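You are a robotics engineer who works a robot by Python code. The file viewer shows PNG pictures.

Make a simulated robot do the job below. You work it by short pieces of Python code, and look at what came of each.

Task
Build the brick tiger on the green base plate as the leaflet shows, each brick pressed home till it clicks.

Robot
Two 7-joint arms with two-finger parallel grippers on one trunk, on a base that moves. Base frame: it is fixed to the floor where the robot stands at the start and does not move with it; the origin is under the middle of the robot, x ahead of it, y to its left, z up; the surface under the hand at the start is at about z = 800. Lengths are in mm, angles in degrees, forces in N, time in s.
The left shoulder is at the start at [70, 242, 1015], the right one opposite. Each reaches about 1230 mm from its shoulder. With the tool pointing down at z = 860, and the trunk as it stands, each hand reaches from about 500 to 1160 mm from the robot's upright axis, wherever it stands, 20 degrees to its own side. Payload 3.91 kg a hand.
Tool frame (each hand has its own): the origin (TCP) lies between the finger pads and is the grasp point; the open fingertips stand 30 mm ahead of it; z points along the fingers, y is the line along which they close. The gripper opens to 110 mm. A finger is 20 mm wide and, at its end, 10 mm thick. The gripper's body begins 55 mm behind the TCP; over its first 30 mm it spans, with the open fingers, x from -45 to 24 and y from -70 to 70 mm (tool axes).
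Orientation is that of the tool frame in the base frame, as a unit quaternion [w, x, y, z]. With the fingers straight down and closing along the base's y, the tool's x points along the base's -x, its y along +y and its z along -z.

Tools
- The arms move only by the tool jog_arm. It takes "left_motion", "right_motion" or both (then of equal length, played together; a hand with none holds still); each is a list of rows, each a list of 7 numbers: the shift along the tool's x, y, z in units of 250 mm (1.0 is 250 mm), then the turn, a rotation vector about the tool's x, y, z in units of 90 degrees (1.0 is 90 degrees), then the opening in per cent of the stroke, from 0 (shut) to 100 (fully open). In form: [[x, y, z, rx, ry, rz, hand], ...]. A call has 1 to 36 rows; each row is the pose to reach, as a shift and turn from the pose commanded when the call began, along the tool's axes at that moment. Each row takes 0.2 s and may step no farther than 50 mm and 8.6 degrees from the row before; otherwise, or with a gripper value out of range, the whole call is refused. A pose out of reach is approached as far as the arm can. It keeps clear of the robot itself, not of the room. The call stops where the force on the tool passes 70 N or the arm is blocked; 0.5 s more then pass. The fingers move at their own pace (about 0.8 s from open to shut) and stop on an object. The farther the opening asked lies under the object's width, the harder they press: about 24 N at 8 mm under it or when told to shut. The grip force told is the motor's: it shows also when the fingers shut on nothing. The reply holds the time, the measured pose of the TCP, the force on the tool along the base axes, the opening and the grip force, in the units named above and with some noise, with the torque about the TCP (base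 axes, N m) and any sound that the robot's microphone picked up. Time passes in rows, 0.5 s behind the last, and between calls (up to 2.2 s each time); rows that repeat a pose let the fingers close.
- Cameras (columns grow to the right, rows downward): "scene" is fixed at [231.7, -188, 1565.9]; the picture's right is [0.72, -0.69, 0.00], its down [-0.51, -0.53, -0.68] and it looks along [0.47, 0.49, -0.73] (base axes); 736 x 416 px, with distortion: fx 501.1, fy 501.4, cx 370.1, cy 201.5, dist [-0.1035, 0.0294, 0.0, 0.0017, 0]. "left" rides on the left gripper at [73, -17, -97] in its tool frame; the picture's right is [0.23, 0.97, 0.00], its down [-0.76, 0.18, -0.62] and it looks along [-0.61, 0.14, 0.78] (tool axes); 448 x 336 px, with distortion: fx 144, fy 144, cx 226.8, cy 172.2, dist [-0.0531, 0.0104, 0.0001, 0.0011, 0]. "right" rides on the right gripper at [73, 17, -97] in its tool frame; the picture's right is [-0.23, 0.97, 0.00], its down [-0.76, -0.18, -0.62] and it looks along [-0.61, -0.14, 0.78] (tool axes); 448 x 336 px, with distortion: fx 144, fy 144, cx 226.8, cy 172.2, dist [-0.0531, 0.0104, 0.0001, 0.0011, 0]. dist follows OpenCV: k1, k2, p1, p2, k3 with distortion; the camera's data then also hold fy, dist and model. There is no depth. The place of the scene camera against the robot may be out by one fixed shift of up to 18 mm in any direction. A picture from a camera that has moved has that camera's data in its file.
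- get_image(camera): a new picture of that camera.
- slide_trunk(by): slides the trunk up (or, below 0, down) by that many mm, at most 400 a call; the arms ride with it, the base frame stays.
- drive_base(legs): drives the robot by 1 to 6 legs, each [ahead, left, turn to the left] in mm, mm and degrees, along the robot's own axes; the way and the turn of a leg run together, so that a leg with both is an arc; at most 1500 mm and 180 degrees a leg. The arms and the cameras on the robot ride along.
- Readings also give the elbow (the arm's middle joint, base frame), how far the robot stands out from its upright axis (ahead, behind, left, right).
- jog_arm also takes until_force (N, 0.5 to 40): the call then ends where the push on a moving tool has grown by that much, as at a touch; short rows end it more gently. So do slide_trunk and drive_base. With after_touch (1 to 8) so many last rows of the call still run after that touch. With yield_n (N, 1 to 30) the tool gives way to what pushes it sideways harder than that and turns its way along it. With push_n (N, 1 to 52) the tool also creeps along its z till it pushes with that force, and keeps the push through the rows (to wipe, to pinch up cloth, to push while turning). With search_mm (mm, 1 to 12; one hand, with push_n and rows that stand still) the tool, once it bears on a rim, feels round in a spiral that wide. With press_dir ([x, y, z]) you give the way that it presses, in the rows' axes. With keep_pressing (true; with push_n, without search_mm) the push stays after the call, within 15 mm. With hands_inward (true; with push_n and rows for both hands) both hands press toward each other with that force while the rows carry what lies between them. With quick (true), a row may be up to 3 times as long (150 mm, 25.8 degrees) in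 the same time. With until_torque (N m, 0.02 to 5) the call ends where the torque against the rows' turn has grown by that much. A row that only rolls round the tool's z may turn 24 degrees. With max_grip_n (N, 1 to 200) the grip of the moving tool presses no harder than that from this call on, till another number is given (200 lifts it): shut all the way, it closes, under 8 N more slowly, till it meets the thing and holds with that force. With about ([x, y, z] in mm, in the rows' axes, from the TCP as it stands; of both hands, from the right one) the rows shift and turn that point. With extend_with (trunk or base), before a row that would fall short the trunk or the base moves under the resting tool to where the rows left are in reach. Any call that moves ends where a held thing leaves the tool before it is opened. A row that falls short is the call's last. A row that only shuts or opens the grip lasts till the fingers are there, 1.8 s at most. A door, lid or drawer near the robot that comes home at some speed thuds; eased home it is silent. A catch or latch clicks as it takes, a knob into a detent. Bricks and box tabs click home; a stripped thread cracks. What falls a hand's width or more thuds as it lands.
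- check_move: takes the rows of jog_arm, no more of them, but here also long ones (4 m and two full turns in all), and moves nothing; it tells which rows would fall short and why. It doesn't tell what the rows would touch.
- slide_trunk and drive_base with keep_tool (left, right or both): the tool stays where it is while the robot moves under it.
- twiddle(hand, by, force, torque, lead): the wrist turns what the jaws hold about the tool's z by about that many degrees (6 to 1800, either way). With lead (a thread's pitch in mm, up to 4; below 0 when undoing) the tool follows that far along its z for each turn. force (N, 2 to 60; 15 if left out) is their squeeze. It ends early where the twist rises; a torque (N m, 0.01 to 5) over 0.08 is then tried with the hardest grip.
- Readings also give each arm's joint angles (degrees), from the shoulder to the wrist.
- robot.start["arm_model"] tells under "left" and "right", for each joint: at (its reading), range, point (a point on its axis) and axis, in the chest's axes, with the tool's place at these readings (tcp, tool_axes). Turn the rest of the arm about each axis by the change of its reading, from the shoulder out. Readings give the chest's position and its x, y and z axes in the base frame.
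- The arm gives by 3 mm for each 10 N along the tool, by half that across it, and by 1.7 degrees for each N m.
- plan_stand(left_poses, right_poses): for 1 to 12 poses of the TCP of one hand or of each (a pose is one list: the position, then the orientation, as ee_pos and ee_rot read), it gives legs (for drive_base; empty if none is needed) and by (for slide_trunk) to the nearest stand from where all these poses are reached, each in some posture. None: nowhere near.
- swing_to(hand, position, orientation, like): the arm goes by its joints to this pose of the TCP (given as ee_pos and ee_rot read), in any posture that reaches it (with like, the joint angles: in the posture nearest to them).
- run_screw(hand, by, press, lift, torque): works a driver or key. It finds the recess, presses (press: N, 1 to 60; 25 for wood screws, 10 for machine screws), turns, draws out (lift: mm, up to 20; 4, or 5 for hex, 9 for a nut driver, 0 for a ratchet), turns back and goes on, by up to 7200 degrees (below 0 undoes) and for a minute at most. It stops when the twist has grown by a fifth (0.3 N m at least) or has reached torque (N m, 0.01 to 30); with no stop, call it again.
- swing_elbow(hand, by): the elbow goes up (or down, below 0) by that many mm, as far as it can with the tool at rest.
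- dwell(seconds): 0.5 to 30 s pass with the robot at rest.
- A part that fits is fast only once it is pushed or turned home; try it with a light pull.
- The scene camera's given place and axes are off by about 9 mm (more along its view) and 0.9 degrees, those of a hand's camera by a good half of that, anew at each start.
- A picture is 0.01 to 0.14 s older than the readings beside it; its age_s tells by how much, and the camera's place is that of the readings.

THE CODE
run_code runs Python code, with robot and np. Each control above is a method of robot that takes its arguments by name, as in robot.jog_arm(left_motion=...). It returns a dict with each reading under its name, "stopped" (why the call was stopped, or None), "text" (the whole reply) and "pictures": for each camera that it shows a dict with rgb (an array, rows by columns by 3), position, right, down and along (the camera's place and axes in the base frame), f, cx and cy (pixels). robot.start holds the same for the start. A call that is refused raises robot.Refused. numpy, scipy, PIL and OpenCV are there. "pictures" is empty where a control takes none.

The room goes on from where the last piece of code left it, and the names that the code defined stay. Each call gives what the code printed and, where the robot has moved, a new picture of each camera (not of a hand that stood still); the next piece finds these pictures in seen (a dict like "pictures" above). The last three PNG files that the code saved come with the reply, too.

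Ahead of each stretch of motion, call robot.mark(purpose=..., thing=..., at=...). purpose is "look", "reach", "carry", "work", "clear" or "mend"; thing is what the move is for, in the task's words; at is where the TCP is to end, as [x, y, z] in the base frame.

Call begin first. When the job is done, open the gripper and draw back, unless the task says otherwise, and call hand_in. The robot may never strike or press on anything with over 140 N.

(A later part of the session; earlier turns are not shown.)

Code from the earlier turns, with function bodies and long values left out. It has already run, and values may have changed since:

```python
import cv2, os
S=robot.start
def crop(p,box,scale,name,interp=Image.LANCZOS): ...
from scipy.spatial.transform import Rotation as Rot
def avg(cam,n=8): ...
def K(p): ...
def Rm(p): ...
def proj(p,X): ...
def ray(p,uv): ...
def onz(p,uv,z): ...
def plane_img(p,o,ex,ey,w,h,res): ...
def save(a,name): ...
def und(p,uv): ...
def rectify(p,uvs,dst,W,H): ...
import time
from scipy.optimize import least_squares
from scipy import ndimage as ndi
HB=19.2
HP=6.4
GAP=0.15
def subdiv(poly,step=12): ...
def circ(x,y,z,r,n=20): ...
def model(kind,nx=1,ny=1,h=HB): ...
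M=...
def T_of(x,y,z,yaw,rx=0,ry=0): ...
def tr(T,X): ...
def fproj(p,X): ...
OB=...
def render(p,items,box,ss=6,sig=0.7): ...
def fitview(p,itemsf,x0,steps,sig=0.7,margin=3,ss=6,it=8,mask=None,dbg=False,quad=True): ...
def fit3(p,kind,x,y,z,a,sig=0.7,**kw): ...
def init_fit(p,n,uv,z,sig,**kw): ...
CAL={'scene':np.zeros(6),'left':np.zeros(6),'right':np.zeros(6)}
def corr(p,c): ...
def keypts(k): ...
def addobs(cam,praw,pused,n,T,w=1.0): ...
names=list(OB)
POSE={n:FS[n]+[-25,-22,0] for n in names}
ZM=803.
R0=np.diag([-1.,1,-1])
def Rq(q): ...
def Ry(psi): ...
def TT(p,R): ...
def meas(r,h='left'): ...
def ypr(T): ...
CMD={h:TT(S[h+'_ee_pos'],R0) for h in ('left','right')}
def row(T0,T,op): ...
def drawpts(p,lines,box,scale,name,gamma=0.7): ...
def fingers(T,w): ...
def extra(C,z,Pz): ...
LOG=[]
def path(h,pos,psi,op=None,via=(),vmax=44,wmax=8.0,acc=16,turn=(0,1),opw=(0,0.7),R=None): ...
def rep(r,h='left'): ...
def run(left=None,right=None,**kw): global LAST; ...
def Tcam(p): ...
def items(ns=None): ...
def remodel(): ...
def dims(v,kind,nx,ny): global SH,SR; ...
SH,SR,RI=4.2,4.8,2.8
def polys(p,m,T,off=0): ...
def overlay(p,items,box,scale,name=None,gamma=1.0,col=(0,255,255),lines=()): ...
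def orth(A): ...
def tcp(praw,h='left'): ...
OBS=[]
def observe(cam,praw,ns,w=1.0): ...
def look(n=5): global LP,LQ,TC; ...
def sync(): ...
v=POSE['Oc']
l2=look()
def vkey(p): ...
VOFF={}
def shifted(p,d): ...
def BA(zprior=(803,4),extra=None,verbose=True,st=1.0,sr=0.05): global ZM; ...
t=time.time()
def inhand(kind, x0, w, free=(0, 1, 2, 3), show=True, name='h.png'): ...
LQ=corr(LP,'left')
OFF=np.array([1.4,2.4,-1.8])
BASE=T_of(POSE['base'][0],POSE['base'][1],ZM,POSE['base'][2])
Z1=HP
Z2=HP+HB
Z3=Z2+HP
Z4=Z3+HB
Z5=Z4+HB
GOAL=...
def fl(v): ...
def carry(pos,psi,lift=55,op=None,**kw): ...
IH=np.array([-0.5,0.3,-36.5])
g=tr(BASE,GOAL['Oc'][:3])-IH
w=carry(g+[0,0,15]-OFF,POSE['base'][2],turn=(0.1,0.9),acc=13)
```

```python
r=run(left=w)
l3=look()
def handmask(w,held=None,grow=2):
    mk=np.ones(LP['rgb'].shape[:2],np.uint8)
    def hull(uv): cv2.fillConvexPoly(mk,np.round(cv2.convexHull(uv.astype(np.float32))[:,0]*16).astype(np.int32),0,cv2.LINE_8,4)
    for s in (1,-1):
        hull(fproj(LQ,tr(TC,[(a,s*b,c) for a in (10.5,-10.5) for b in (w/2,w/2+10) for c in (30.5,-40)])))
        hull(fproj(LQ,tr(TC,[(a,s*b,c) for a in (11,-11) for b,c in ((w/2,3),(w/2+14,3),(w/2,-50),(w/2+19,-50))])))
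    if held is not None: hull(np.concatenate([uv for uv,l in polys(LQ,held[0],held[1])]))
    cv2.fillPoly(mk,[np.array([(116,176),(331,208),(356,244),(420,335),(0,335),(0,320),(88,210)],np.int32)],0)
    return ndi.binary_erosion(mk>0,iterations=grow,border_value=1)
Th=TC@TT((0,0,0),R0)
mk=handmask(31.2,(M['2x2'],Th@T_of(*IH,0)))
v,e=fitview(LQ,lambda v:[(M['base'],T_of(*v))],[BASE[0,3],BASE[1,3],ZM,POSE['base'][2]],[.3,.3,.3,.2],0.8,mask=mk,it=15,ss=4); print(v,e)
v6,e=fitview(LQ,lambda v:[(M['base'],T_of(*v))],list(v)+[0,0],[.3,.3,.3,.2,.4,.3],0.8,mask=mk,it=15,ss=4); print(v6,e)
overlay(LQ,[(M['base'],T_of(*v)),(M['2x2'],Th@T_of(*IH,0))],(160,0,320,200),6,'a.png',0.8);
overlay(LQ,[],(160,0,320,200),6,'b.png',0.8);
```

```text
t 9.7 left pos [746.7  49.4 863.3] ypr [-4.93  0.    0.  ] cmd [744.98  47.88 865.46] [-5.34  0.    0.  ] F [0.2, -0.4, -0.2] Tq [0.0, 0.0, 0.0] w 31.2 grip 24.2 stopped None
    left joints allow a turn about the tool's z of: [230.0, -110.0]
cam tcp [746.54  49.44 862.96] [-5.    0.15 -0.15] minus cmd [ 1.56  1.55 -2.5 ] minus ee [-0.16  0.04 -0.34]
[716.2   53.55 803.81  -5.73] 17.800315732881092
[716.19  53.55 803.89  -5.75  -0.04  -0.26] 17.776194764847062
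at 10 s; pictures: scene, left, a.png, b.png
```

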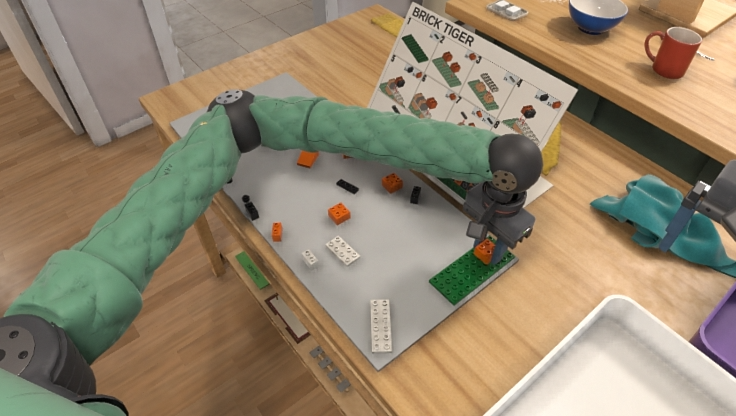

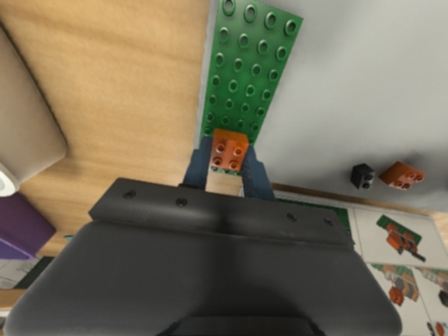

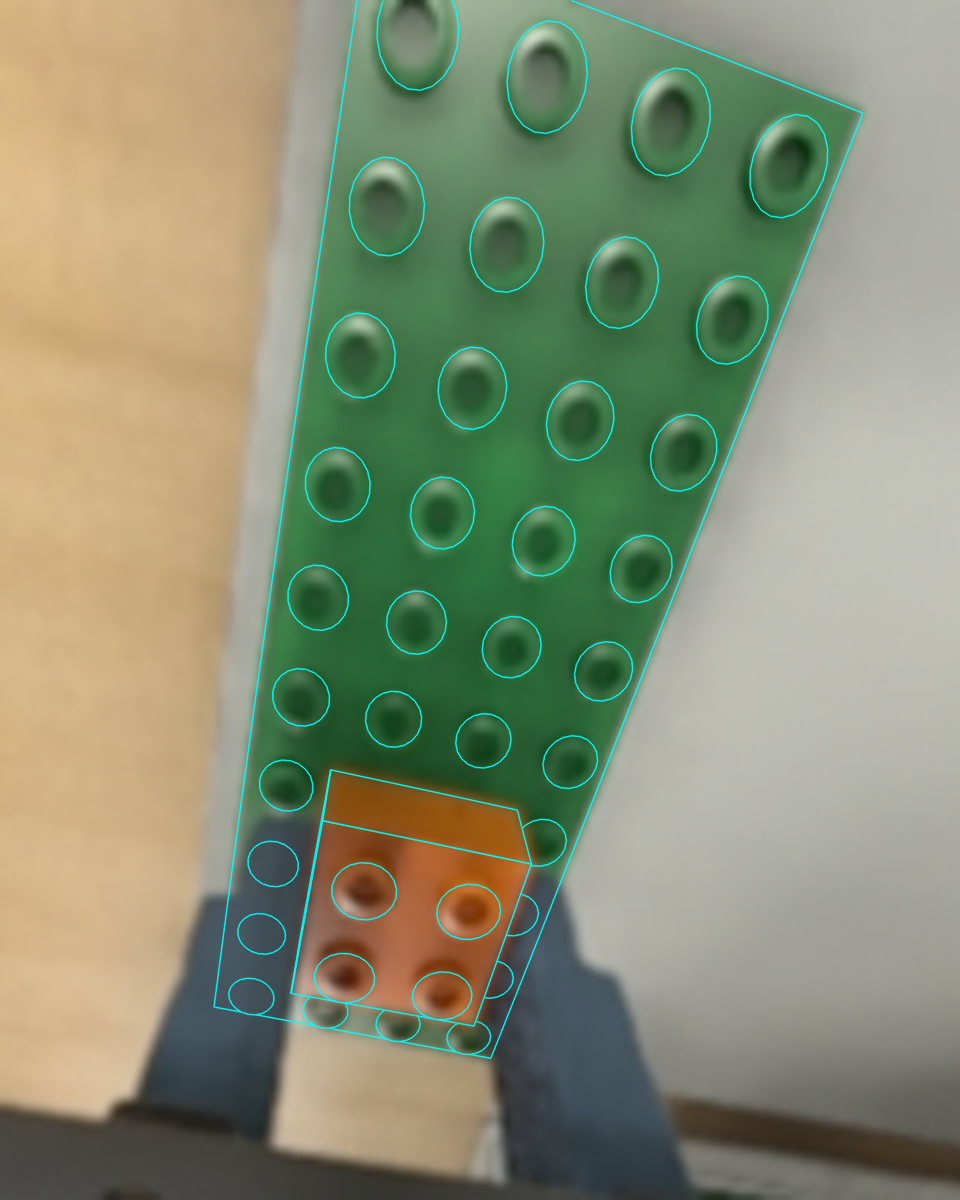

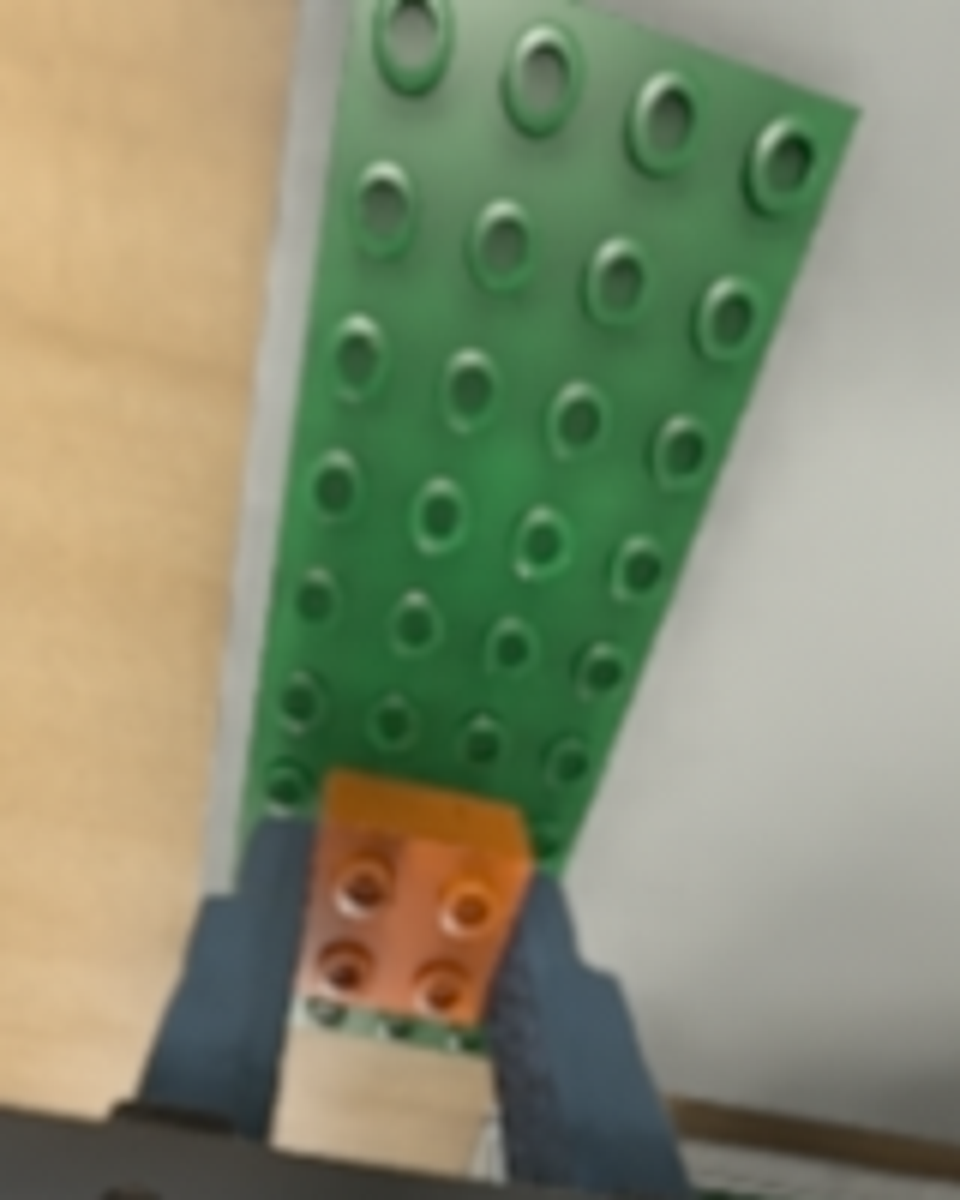

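```python
def fitview(p,itemsf,x0,steps,sig=0.7,margin=3,ss=6,it=8,mask=None,dbg=False,quad=True,sp=22):
    x=np.array(x0,float); steps=np.array(steps,float); rgb=np.asarray(p['rgb'],float)
    for rep_ in range(it):
        U=np.concatenate([uv for m,T in itemsf(x) for uv,l in polys(p,m,T)])
        box=np.r_[np.maximum(np.floor(U.min(0))-margin-2,0),np.minimum(np.ceil(U.max(0))+margin+3,rgb.shape[1::-1])].astype(int)
        I=rgb[box[1]:box[3],box[0]:box[2]]
        c0=render(p,itemsf(x),box,ss,sig)
        mk=ndi.binary_dilation(c0[0]<.5,iterations=margin)
        if mask is not None: mk&=mask[box[1]:box[3],box[0]:box[2]]
        yy,xx=np.nonzero(mk); Y=I[mk]; use=[i for i in range(1,len(c0)) if c0[i][mk].sum()>0.5]; no=len(c0)//9
        gx=np.linspace(xx.min(),xx.max(),max(2,int(np.ptp(xx)/sp)+2)); gy=np.linspace(yy.min(),yy.max(),max(2,int(np.ptp(yy)/sp)+2))
        G=np.array([np.maximum(0,1-abs(xx-a)/(gx[1]-gx[0]))*np.maximum(0,1-abs(yy-b)/(gy[1]-gy[0])) for a in gx for b in gy])
        def groups(c): return [c[0]]+[c[9*k+1:9*k+9].sum(0) for k in range(no)]
        sel=[(G*g).sum(1)>1.0 for g in groups(c0[:,mk])]
        def design(c):
            c=c[:,mk]; return np.concatenate([c[:1],c[use]]+[G[s]*g for s,g in zip(sel,groups(c))]).T.astype(float)
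        nc=design(c0).shape[1]; RR=np.diag(np.r_[np.full(1+len(use),1e-6),np.full(nc-1-len(use),0.5)])
        for k in range(no):
            ids=[j for j,i in enumerate(use) if i//9==k]
            if not ids: continue
            ar=np.array([c0[use[j]][mk].sum() for j in ids]); ar/=ar.sum()
            for j in ids:
                v=np.zeros(nc); v[1+np.array(ids)]=-ar; v[1+j]+=1; RR+=0.36*np.outer(v,v)
        def res(c,w):
            A=design(c); Aw=A*w[:,None]
            return A@np.linalg.solve(Aw.T@Aw+RR,Aw.T@(Y*w[:,None]))-Y
        w=np.ones(len(Y)); r_=res(c0,w); e=np.linalg.norm(r_,axis=1); s=max(3*np.median(e),10)
        w=1/np.sqrt(np.maximum(1,e/s)); r_=(res(c0,w)*w[:,None]).ravel()
        J=[]
        for i in range(len(x)):
            d=np.zeros(len(x)); d[i]=steps[i]
            J.append(((res(render(p,itemsf(x+d),box,ss,sig),w)-res(render(p,itemsf(x-d),box,ss,sig),w))*w[:,None]).ravel()/2)
        dx=-np.linalg.lstsq(np.array(J).T,r_,rcond=None)[0]
        dx=dx/max(1,np.abs(dx).max()/5); x+=dx*steps
        if np.abs(dx).max()<0.06: break
    return x,np.sqrt(np.mean(r_**2))
def gmodel(g,*a,sh=None):
    global GAP,SH
    o=GAP,SH; GAP=g; SH=sh or SH; m=model(*a); GAP,SH=o; return m
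t=time.time()
v,e=fitview(LQ,lambda v:[(M['base'],T_of(*v))],v,[.3,.3,.3,.2],0.8,mask=mk,it=15,ss=4); print(v,e)
print(fitview(LQ,lambda v:[(gmodel(v[4],'box',10,4,HP,sh=v[5]),T_of(*v[:4]))],list(v)+[.15,4.2],[.3,.3,.3,.2,.2,.3],0.8,mask=mk,it=15,ss=4))
print(fitview(LQ,lambda v:[(gmodel(v[6],'box',10,4,HP),T_of(*v[:6]))],list(v)+[0,0,.15],[.3,.3,.3,.2,.4,.3,.2],0.8,mask=mk,it=15,ss=4))
print(time.time()-t)
x=inhand('2x2',(-.5,0,-36.5,0),31.2,show=False)
x=inhand('2x2',(-.5,0,-36.5,0),31.2,free=(0,1,3),show=False)
print('goal in hand frame',tr(np.linalg.inv(Th)@T_of(*v),GOAL['Oc'][:3]))
for n in ('k1','Ob'): print(n,POSE[n],fit3(LQ,OB[n][0],*POSE[n][:2],ZM,POSE[n][2],0.8))
```

```text
[716.23  53.45 804.32  -5.58] 7.36457165647116
(array([716.23,  53.55, 803.26,  -5.49,   0.05,   6.67]), np.float64(7.173421649668652))
(array([716.2 ,  53.27, 805.51,  -5.51,  -0.75,   0.42,   0.56]), np.float64(7.164597208098044))
10.44709038734436
in hand [ -0.94   0.73 -36.05  -0.04   0.     0.  ] 9.6
in hand [ -0.7    0.77 -36.5    0.16   0.     0.  ] 9.7
goal in hand frame [  1.59   1.17 -52.23]
k1 [770.73 244.43  30.56] (array([773.33, 243.63,  31.62]), np.float64(6.16112222964004))
Ob [761.22 301.82  -9.5 ] (array([763.38, 299.83,  -9.67]), np.float64(6.668909025575355))
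at 10 s; pictures: none, as the robot has not moved
```

```python
def rel(d,dpsi=0,op=None,via=True,**kw):
    # shift in the level hand frame (x ahead, y left, z up)
    T0=CMD['left']; A=T0[:3,:3]@R0; d=np.array(d,float)
    R=Rot.from_euler('z',dpsi,degrees=True).as_matrix()@T0[:3,:3]
    return path('left',T0[:3,3]+A@d,0,op,via=[T0[:3,3]+A@(d*[1,1,.5])] if via else (),R=R,**kw)
r=run(left=rel((2.3,0.4,-9.5),-0.55,acc=3,vmax=6))
l4=look()
Th=TC@TT((0,0,0),R0)
x=inhand('2x2',(-.7,0.7,-36.5,0),31.2,free=(0,1,3),show=False)
mk=handmask(31.2,(M['2x2'],Th@T_of(*x)))
v,e=fitview(LQ,lambda v:[(M['base'],T_of(*v))],v,[.3,.3,.3,.2],0.8,mask=mk,it=15,ss=4); print(v,e)
print('goal in hand frame',tr(np.linalg.inv(Th)@T_of(*v),GOAL['Oc'][:3]))
overlay(LQ,[(M['base'],T_of(*v)),(M['2x2'],Th@T_of(*x))],(170,80,300,200),8,'a.png',0.8);
```

```text
t 10.8 left pos [748.   50.2 854.8] ypr [-5.5   0.11 -0.01] cmd [747.31  48.07 855.96] [-5.89  0.    0.  ] F [0.2, -0.1, 0.0] Tq [0.03, 0.02, 0.0] w 31.2 grip 23.6 stopped None
    left joints allow a turn about the tool's z of: [230.0, -110.0]
cam tcp [748.73  51.16 855.21] [-5.54  0.24  0.03] minus cmd [ 1.42  3.09 -0.75] minus ee [0.73 0.96 0.41]
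in hand [ -0.68   0.76 -36.5    0.32   0.     0.  ] 10.1
[716.43  54.57 805.84  -5.57] 7.9478087035516864
goal in hand frame [ -0.3    0.23 -42.97]
at 11 s; pictures: scene, left, a.png
```

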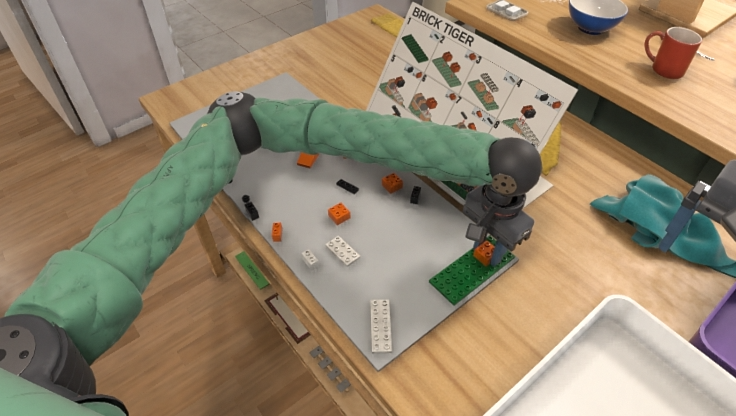

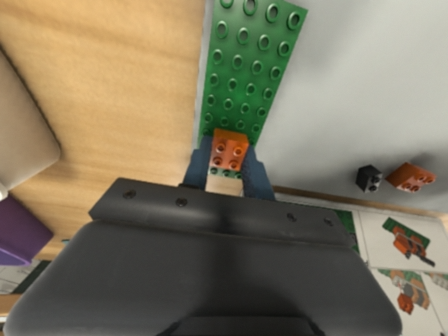

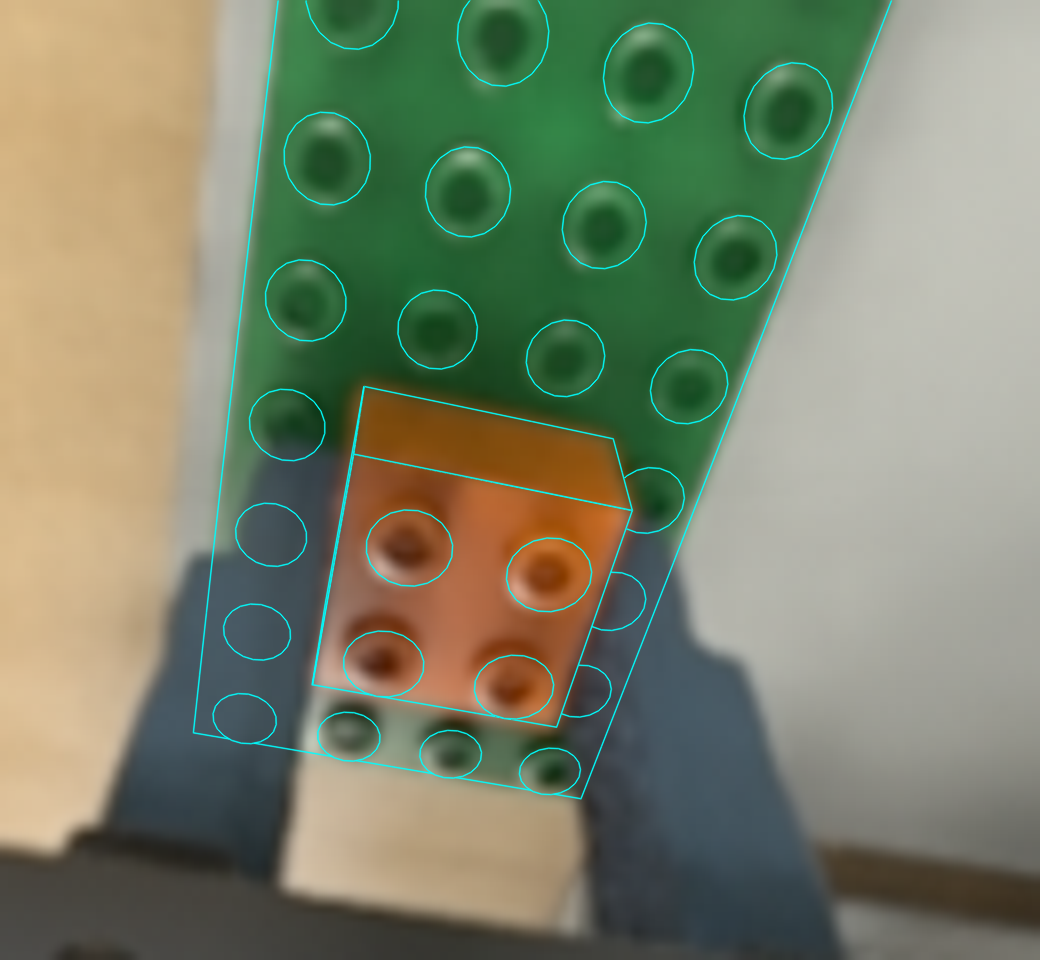

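```python
robot.mark(purpose='work',thing='orange 2x2 brick (hind legs)',at=fl(TC[:3,3]-[0,0,6.5]))
def down(d,dz,n,op=0,dpsi=0):
    T0=CMD['left']; A=T0[:3,:3]@R0; R=Rot.from_euler('z',dpsi,degrees=True).as_matrix()@T0[:3,:3]
    return [(TT(T0[:3,3]+A@np.array([d[0],d[1],0])-[0,0,dz*(i+1)/n],R),op) for i in range(n)]
r=run(left=down((0.3,-0.2),12.5,6),until_force=22)
l5=look()
Th=TC@TT((0,0,0),R0)
x=inhand('2x2',(-.7,0.7,-36.5,0),31.2,free=(0,1,3),show=False)
mk=handmask(31.2,(M['2x2'],Th@T_of(*x)))
v,e=fitview(LQ,lambda v:[(M['base'],T_of(*v))],v,[.3,.3,.3,.2],0.8,mask=mk,it=15,ss=4); print(v,e)
print('goal in hand frame',tr(np.linalg.inv(Th)@T_of(*v),GOAL['Oc'][:3]))
overlay(LQ,[(M['base'],T_of(*v)),(M['2x2'],T_of(*v)@T_of(*GOAL['Oc']))],(170,80,300,200),8,'a.png',0.8);
```

```text
t 12.3 left pos [748.3  51.  849.2] ypr [-5.39 -0.01 -0.11] cmd [747.59  47.84 843.46] [-5.89  0.    0.  ] F [-1.0, 1.0, 17.8] Tq [0.01, 0.08, 0.03] w 31.2 grip 24.3 stopped None
    left joints allow a turn about the tool's z of: [230.0, -110.0]
cam tcp [749.15  51.51 849.87] [-5.45  0.09 -0.05] minus cmd [1.56 3.67 6.41] minus ee [0.85 0.51 0.67]
in hand [ -0.69   0.82 -36.5    0.01   0.     0.  ] 9.4
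[716.    55.03 804.83  -5.83] 8.284791569825817
goal in hand frame [ -1.27   0.18 -38.65]
at 12 s; pictures: scene, left, a.png
```

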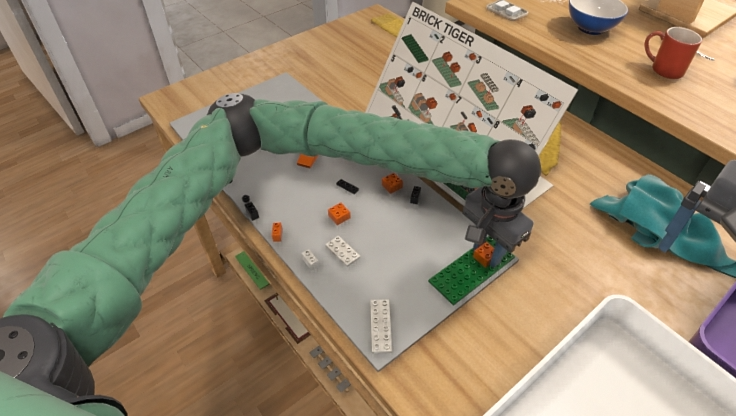

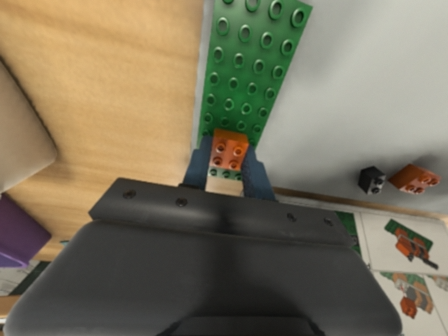

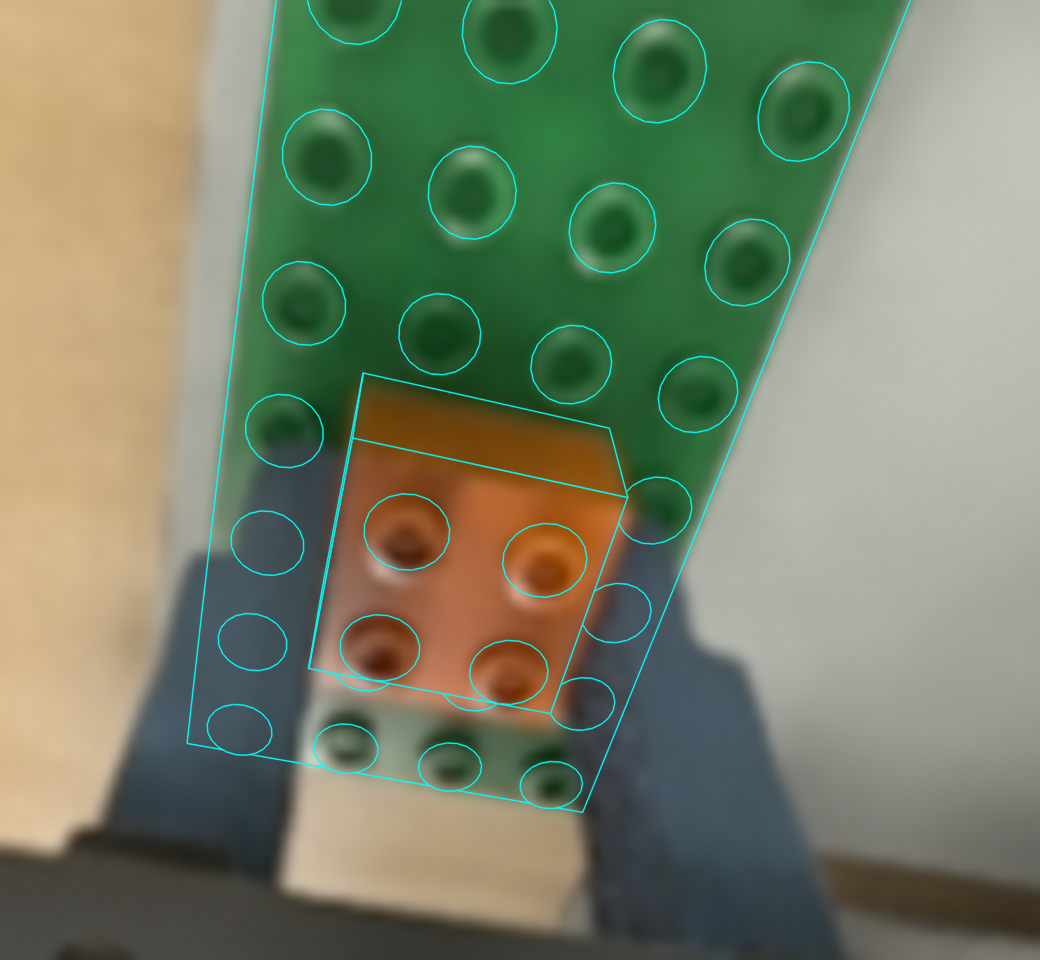

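```python
r=run(left=down((0,0),5,3),until_force=20)
print(r['text'])
l5=look()
Th=TC@TT((0,0,0),R0)
x=inhand('2x2',(-.7,0.7,-36.5,0),31.2,free=(0,1,3),show=False)
mk=handmask(31.2,(M['2x2'],Th@T_of(*x)))
v,e=fitview(LQ,lambda v:[(M['base'],T_of(*v))],v,[.3,.3,.3,.2],0.8,mask=mk,it=15,ss=4); print(v,e)
print('goal in hand frame',tr(np.linalg.inv(Th)@T_of(*v),GOAL['Oc'][:3]))
overlay(LQ,[(M['base'],T_of(*v)),(M['2x2'],T_of(*v)@T_of(*GOAL['Oc']))],(170,80,300,200),8,'a.png',0.8);
```

```text
t 13.2 left pos [748.3  51.  849.2] ypr [-5.39 -0.01 -0.11] cmd [747.59  47.84 838.46] [-5.89  0.    0.  ] F [-2.6, 2.0, 30.9] Tq [0.03, 0.07, 0.01] w 31.2 grip 24.0 stopped None
    left joints allow a turn about the tool's z of: [230.0, -110.0]
time_s: 13.2
left_ee_pos: [748.3, 51.0, 849.2]
left_ee_rot: [0.0, 0.047, 0.999, -0.001]
left_force: [-2.6, 2.0, 30.9]
left_torque: [0.03, 0.07, 0.01]
left_gripper_width: 31.2
left_finger_force: 24.0
left_joint angles: [84.6, 33.1, -79.9, 104.2, 87.0, -97.8, 65.1]
left_elbow: [543.2, 504.7, 978.8]
right_ee_pos: [715.1, -242.7, 1127.6]
right_ee_rot: [-0.001, -0.001, 1.0, 0.0]
right_force: [0.4, -0.1, -0.3]
right_torque: [0.0, -0.01, 0.02]
right_gripper_width: 110.1
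right_finger_force: 0.1
right_joint angles: [113.8, 48.7, -87.3, 103.0, -69.8, 106.0, -122.5]
right_elbow: [419.6, -623.7, 1171.7]
left joints allow a turn about the tool's z of: [230.0, -110.0]
trunk travel left (down, up): [-460.0, 480.0]
robot x, y, heading: [-0.1, 2.1, 0.2]
stands out: [804.0, 270.0, 589.0, 710.0]
chest position: [7.3, -1.4, 1014.7]
chest axes: [[1.0, 0.0001, -0.0072], [-0.0001, 1.0, 0.0012], [0.0072, -0.0012, 1.0]]
cam tcp [749.07  51.5  849.89] [-5.45  0.08 -0.06] minus cmd [ 1.48  3.66 11.42] minus ee [0.77 0.5  0.69]
in hand [ -0.7    0.82 -36.5    0.02   0.     0.  ] 9.5
[715.93  54.99 804.81  -5.86] 8.429382709061784
goal in hand frame [ -1.26   0.13 -38.67]
at 13 s; pictures: scene, a.png
```

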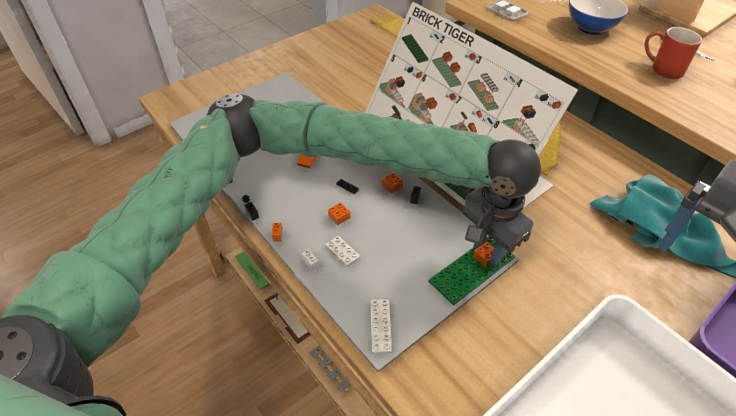

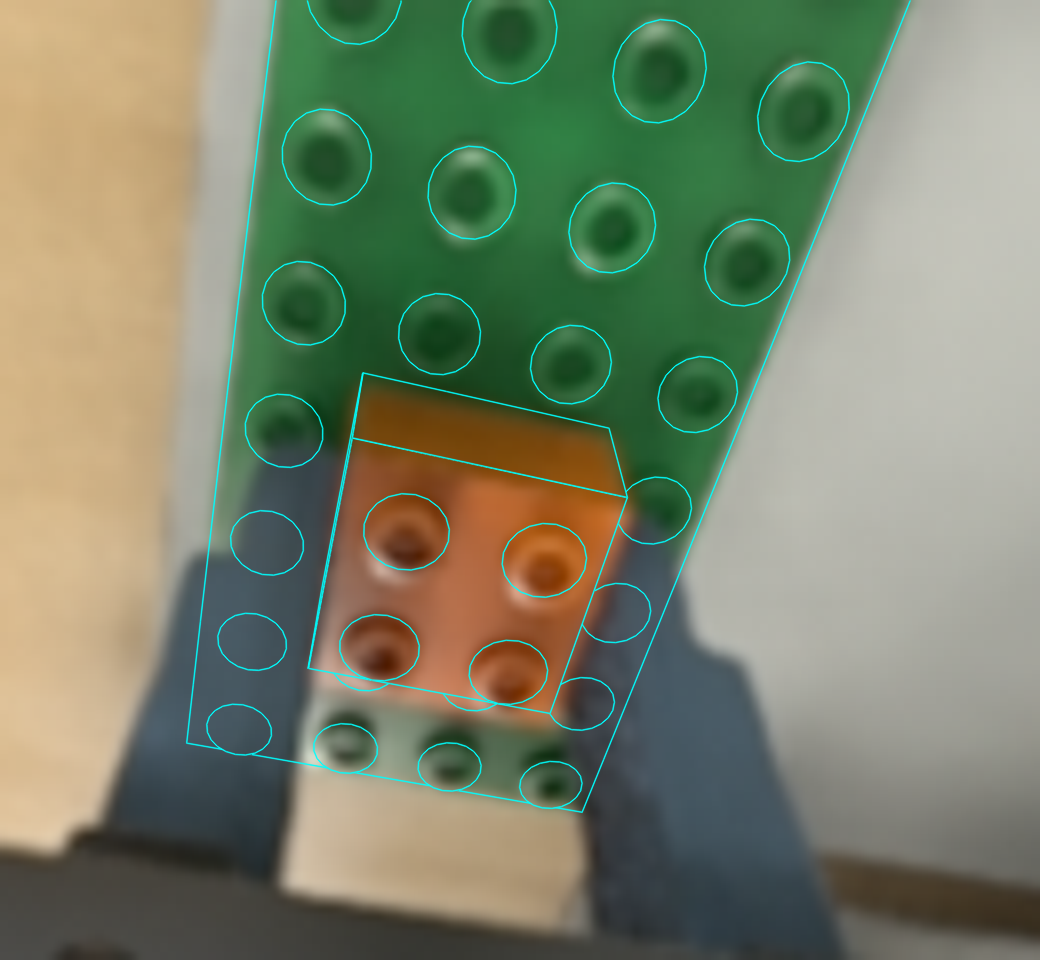

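```python
def hold(n=2,op=0): return [(CMD['left'].copy(),op)]*n
r=run(left=hold(2),push_n=36,search_mm=2.5)
l5=look()
Th=TC@TT((0,0,0),R0)
x=inhand('2x2',(-.7,0.7,-36.5,0),31.2,free=(0,1,3),show=False)
mk=handmask(31.2,(M['2x2'],Th@T_of(*x)))
v,e=fitview(LQ,lambda v:[(M['base'],T_of(*v))],v,[.3,.3,.3,.2],0.8,mask=mk,it=15,ss=4); print(v,e)
print('goal in hand frame',tr(np.linalg.inv(Th)@T_of(*v),GOAL['Oc'][:3]))
overlay(LQ,[(M['base'],T_of(*v)),(M['2x2'],T_of(*v)@T_of(*GOAL['Oc']))],(170,80,300,200),8,'a.png',0.8);
```

```text
t 29.8 left pos [749.   52.  850.4] ypr [-5.62  0.    0.  ] cmd [747.59  47.84 838.46] [-5.89  0.    0.  ] F [0.5, -0.7, 7.2] Tq [-0.02, 0.02, -0.15] w 31.2 grip 24.0 stopped None
    left_mean force: [-0.24, 0.05, 8.37] | right_mean force: [-0.03, 0.01, -0.04] | left joints allow a turn about the tool's z of: [230.0, -110.0] | the left tool went since the first touch: [-1.0, 0.6, 0.1]
cam tcp [747.84  52.   850.58] [-5.67 -0.05  0.06] minus cmd [ 0.25  4.16 12.12] minus ee [-1.16 -0.    0.18]
in hand [ -0.69   0.79 -36.5    0.11   0.     0.  ] 9.5
[714.81  55.7  805.31  -6.16] 8.344263693272163
goal in hand frame [ -1.27   0.1  -38.87]
at 30 s; pictures: scene, a.png
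```

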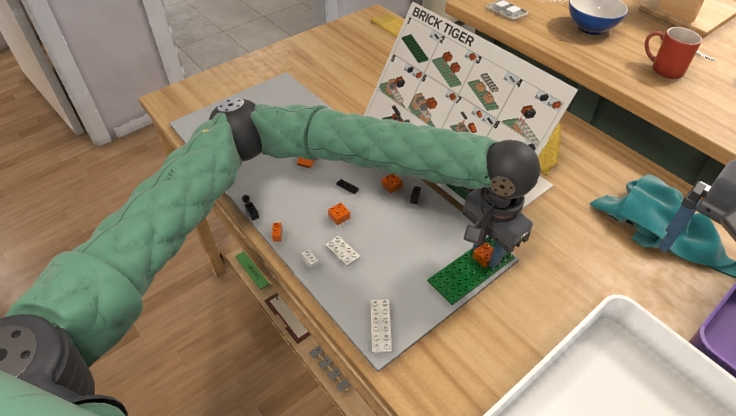

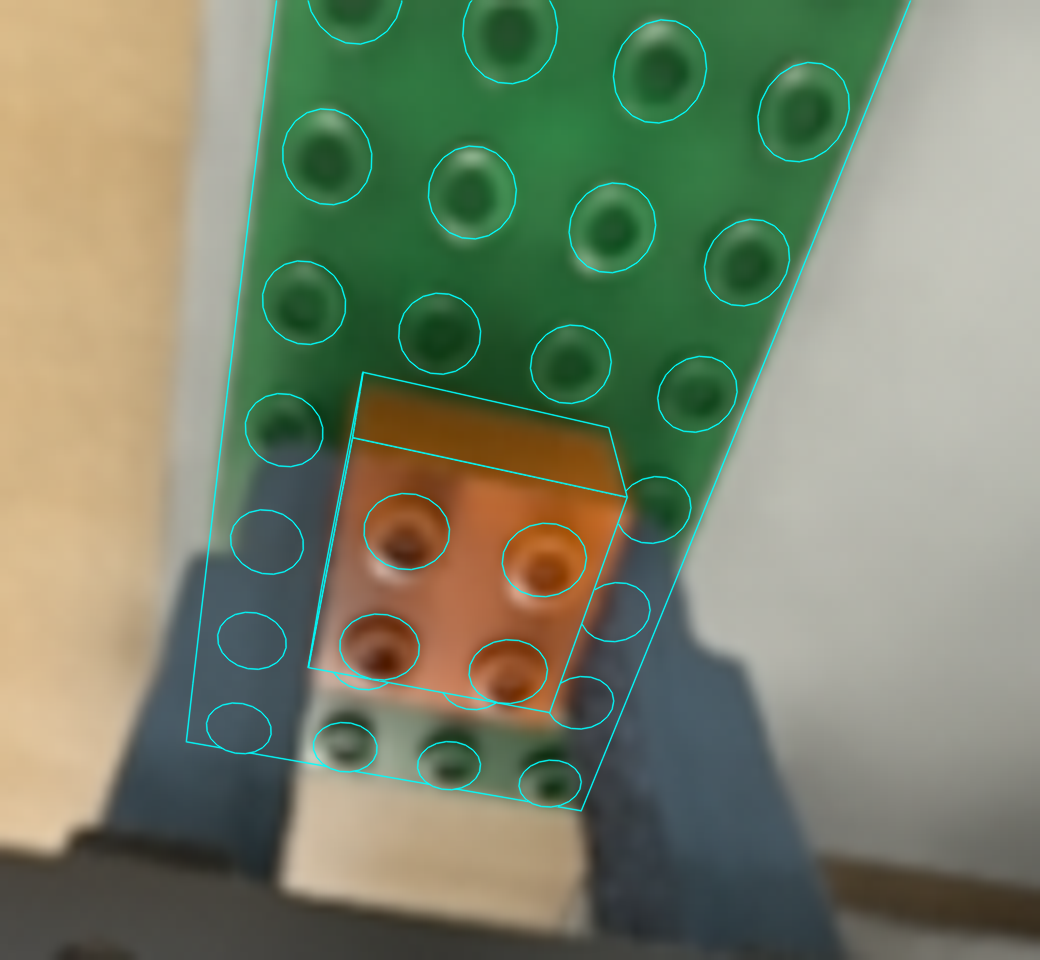

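```python
for l in LOG[-3:]: print({k:v for k,v in l.items() if k not in S or k=='stopped'})
print(LOG[-3]['text']); print(LOG[-1]['text'])
sc2=avg('scene',10); q=corr(sc2,'scene')
overlay(q,[],(450,215,530,285),12,'a.png',0.8);
```

```text
{'stopped': None, "left joints allow a turn about the tool's z of": [230.0, -110.0]}
{'stopped': None, "left joints allow a turn about the tool's z of": [230.0, -110.0]}
{'stopped': None, 'left_mean force': [-0.24, 0.05, 8.37], 'right_mean force': [-0.03, 0.01, -0.04], "left joints allow a turn about the tool's z of": [230.0, -110.0], 'the left tool went since the first touch': [-1.0, 0.6, 0.1]}
time_s: 12.3
left_ee_pos: [748.3, 51.0, 849.2]
left_ee_rot: [0.0, 0.047, 0.999, -0.001]
left_force: [-1.0, 1.0, 17.8]
left_torque: [0.01, 0.08, 0.03]
left_gripper_width: 31.2
left_finger_force: 24.3
left_joint angles: [84.7, 33.1, -79.9, 104.4, 87.1, -97.8, 65.2]
left_elbow: [539.1, 504.7, 977.7]
right_ee_pos: [715.0, -243.8, 1126.7]
right_ee_rot: [-0.001, -0.001, 1.0, 0.0]
right_force: [-0.3, -0.8, 0.1]
right_torque: [0.02, 0.0, -0.01]
right_gripper_width: 110.1
right_finger_force: 0.1
right_joint angles: [113.8, 48.8, -87.3, 103.1, -69.8, 106.0, -122.4]
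right_elbow: [421.6, -625.5, 1171.9]
left joints allow a turn about the tool's z of: [230.0, -110.0]
trunk travel left (down, up): [-460.0, 480.0]
robot x, y, heading: [-0.1, 2.1, 0.2]
stands out: [804.0, 270.0, 589.0, 711.0]
chest position: [8.5, -1.3, 1013.5]
chest axes: [[1.0, 0.0001, -0.0084], [0.0, 1.0, 0.0012], [0.0084, -0.0012, 1.0]]
time_s: 29.8
left_ee_pos: [749.0, 52.0, 850.4]
left_ee_rot: [0.0, 0.049, 0.999, 0.0]
left_force: [0.5, -0.7, 7.2]
left_mean force: [-0.24, 0.05, 8.37]
left_torque: [-0.02, 0.02, -0.15]
left_gripper_width: 31.2
left_finger_force: 24.0
left_joint angles: [83.3, 33.0, -78.0, 104.7, 86.1, -99.2, 65.2]
left_elbow: [541.8, 504.8, 967.6]
right_ee_pos: [716.7, -242.6, 1126.5]
right_ee_rot: [-0.001, -0.001, 1.0, 0.0]
right_force: [0.4, -0.3, -0.9]
right_mean force: [-0.03, 0.01, -0.04]
right_torque: [-0.04, 0.01, 0.01]
right_gripper_width: 110.1
right_finger_force: 0.0
right_joint angles: [113.9, 48.8, -87.2, 103.2, -69.8, 106.0, -122.4]
right_elbow: [421.4, -625.2, 1171.5]
left joints allow a turn about the tool's z of: [230.0, -110.0]
the left tool went since the first touch: [-1.0, 0.6, 0.1]
trunk travel left (down, up): [-460.0, 480.0]
robot x, y, heading: [-0.1, 2.1, 0.2]
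stands out: [803.0, 270.0, 590.0, 711.0]
chest position: [9.3, -1.4, 1014.0]
chest axes: [[1.0, 0.0, -0.0094], [0.0001, 1.0, 0.0013], [0.0094, -0.0013, 1.0]]
at 30 s; pictures: a.png
```

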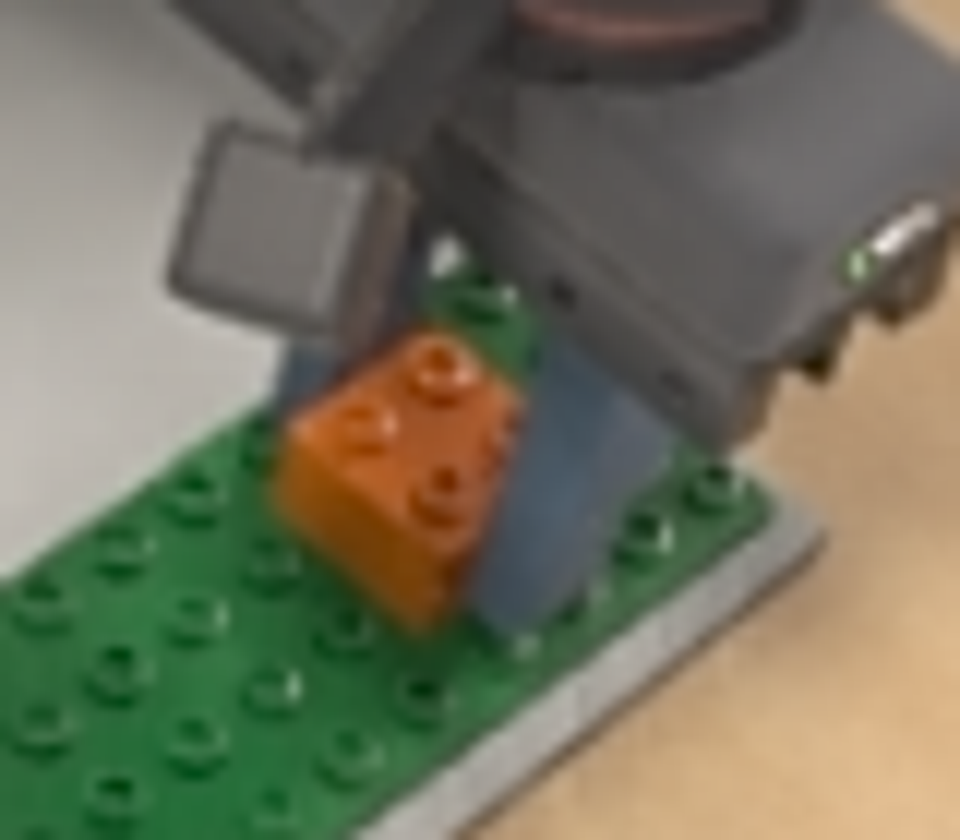

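```python
CMD['left'][:3,3]=np.array([747.0,49.5,850.5-8.4/2.6])
r=run(left=down((0,0),15,6),until_force=40)
def check(n,x0,w,show=True):
    global Th,x,v,mk
    look(); Th=TC@TT((0,0,0),R0)
    x=inhand(OB[n][0],x0,w,free=(0,1,3),show=False)
    mk=handmask(w,(M[OB[n][0]],Th@T_of(*x)))
    v,e=fitview(LQ,lambda v:[(M['base'],T_of(*v))],v,[.3,.3,.3,.2],0.8,mask=mk,it=15,ss=4); print(v,e)
    print('goal in hand frame',tr(np.linalg.inv(Th)@T_of(*v),GOAL[n][:3]))
    if show: overlay(LQ,[(M['base'],T_of(*v)),(M[OB[n][0]],T_of(*v)@T_of(*GOAL[n]))],(170,80,300,200),8,'a.png',0.8)
check('Oc',(-.7,0.7,-36.5,0),31.2)
```

```text
t 31.2 left pos [748.9  52.1 850.3] ypr [-5.5  -0.11  0.01] cmd [747.    49.5  832.27] [-5.89  0.    0.  ] F [0.9, -2.1, 41.3] Tq [0.11, 0.17, -0.05] w 31.2 grip 24.0 stopped None
    left joints allow a turn about the tool's z of: [230.0, -110.0]
cam tcp [748.35  51.18 851.06] [-5.64 -0.13 -0.02] minus cmd [ 1.35  1.68 18.79] minus ee [-0.55 -0.92  0.76]
in hand [ -0.7    0.75 -36.5    0.03   0.     0.  ] 9.2
[715.37  54.79 805.84  -6.2 ] 8.018903182559352
goal in hand frame [ -1.27   0.05 -38.81]
at 31 s; pictures: scene, a.png
```

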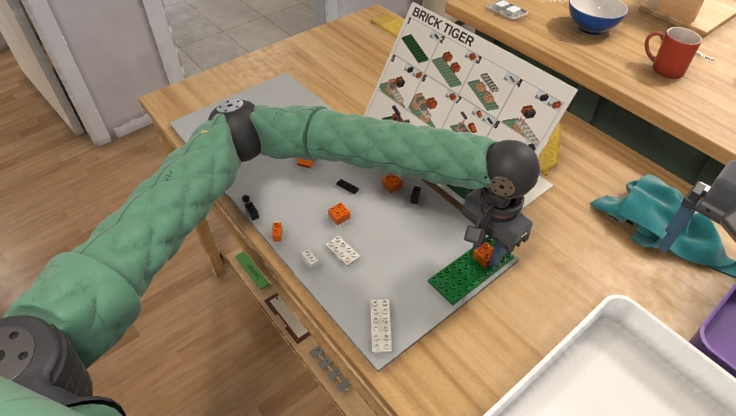

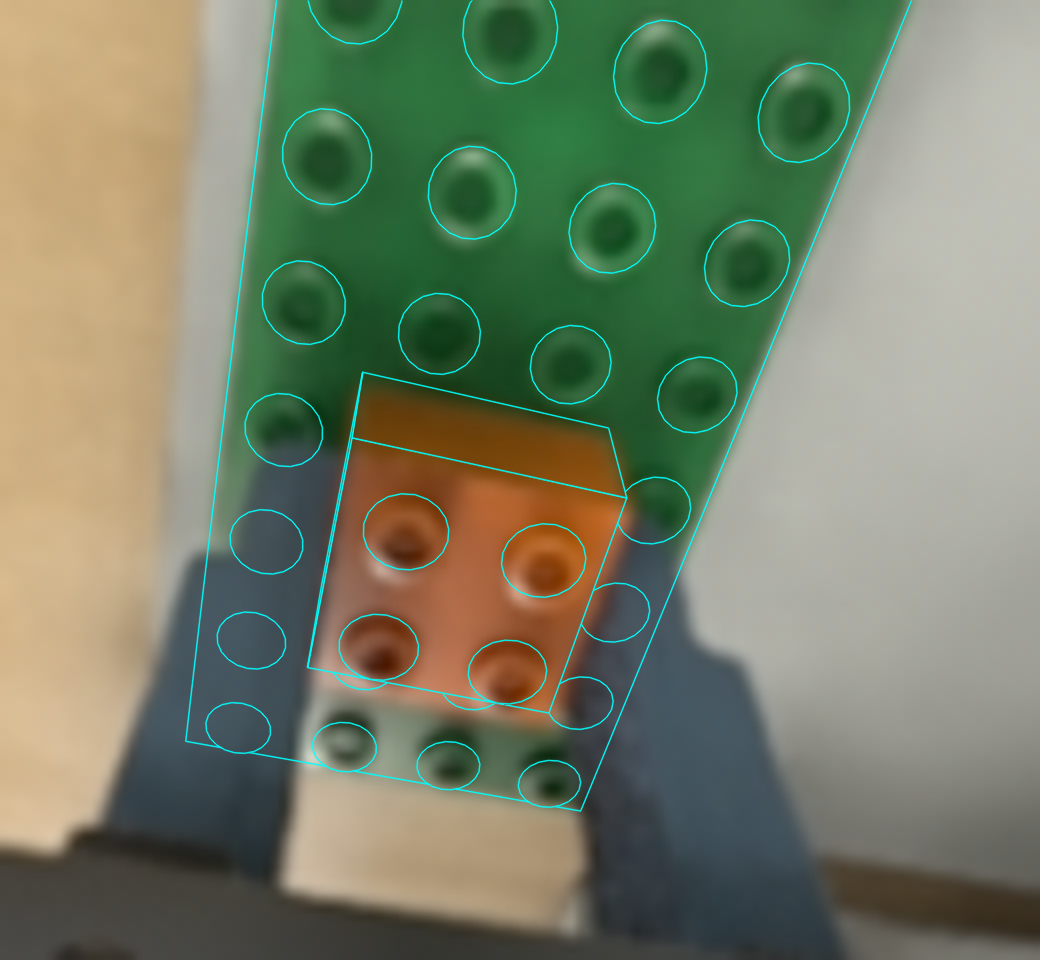

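```python
sc2=avg('scene',16); r2=avg('right',16); l6=look(16)
qs=corr(sc2,'scene'); qr=corr(r2,'right')
def fmask(q,w,grow=1,body=True):
    mk=np.ones(q['rgb'].shape[:2],np.uint8)
    def hull(uv): cv2.fillConvexPoly(mk,np.round(cv2.convexHull(uv.astype(np.float32))[:,0]*16).astype(np.int32),0,cv2.LINE_8,4)
    for s in (1,-1):
        hull(fproj(q,tr(TC,[(a,s*b,c) for a in (10.5,-10.5) for b in (w/2,w/2+10) for c in (30.5,-40)])))
        hull(fproj(q,tr(TC,[(a,s*b,c) for a in (11,-11) for b,c in ((w/2,3),(w/2+14,3),(w/2,-55),(w/2+19,-55))])))
    if body:
        hull(fproj(q,tr(TC,[(a,b,c) for a in (26,-45) for b in (-72,72) for c in (-53,-120)])))
        hull(fproj(q,tr(TC,[(a,b,c) for a in (55,98) for b in (-38,3) for c in (-88,-130)])))
    return ndi.binary_erosion(mk>0,iterations=grow,border_value=1)
for nm,q,sg in (('scene',qs,.5),('right',qr,.55),('left',LQ,.8)):
    m_=fmask(q,31.2,body=nm!='left')
    for dz in (0,2.3,4):
        f=lambda u:[(M['base'],T_of(u[0],u[1],v[2],u[2])),(M['2x2'],T_of(u[0],u[1],v[2],u[2])@T_of(32+u[3],u[4],HP+dz,0.5))]
        u,e=fitview(q,f,[v[0],v[1],v[3],0.5,.5],[.4,.4,.3,.4,.4],sg,mask=m_,it=15,ss=4 if nm=='left' else 8,margin=2,sp=22 if nm=='left' else 14); print(nm,dz,u,round(e,2))
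        if dz==2.3:
            c=fproj(q,np.array([735,53,820.])); 
            if nm!='left': overlay(q,f(u),(c[0]-55,c[1]-45,c[0]+45,c[1]+45),10,nm+'.png',0.8,lines=fingers(TC,31.2))
overlay(qr,[],(300,20,400,110),10,'b.png',0.8);
```

```text
cam tcp [748.35  51.18 851.06] [-5.64 -0.13 -0.02] minus cmd [ 1.35  1.68 18.79] minus ee [-0.55 -0.92  0.76]
scene 0 [713.34  54.71  -5.69   1.03   0.96] 6.38
scene 2.3 [713.32  54.72  -5.69  -0.52   0.04] 6.38
scene 4 [713.32  54.71  -5.71  -1.6   -0.63] 6.35
right 0 [713.26  56.74  -5.98  -0.2    1.08] 6.11
right 2.3 [713.26  56.72  -6.    -0.5   -0.67] 6.05
right 4 [713.29  56.73  -5.98  -0.83  -1.89] 6.09
left 0 [715.34  54.81  -6.19   1.85   1.06] 8.44
left 2.3 [715.34  54.81  -6.2    0.55   0.69] 8.36
left 4 [715.36  54.82  -6.19  -0.46   0.41] 8.36
at 31 s; pictures: scene.png, right.png, b.png
```

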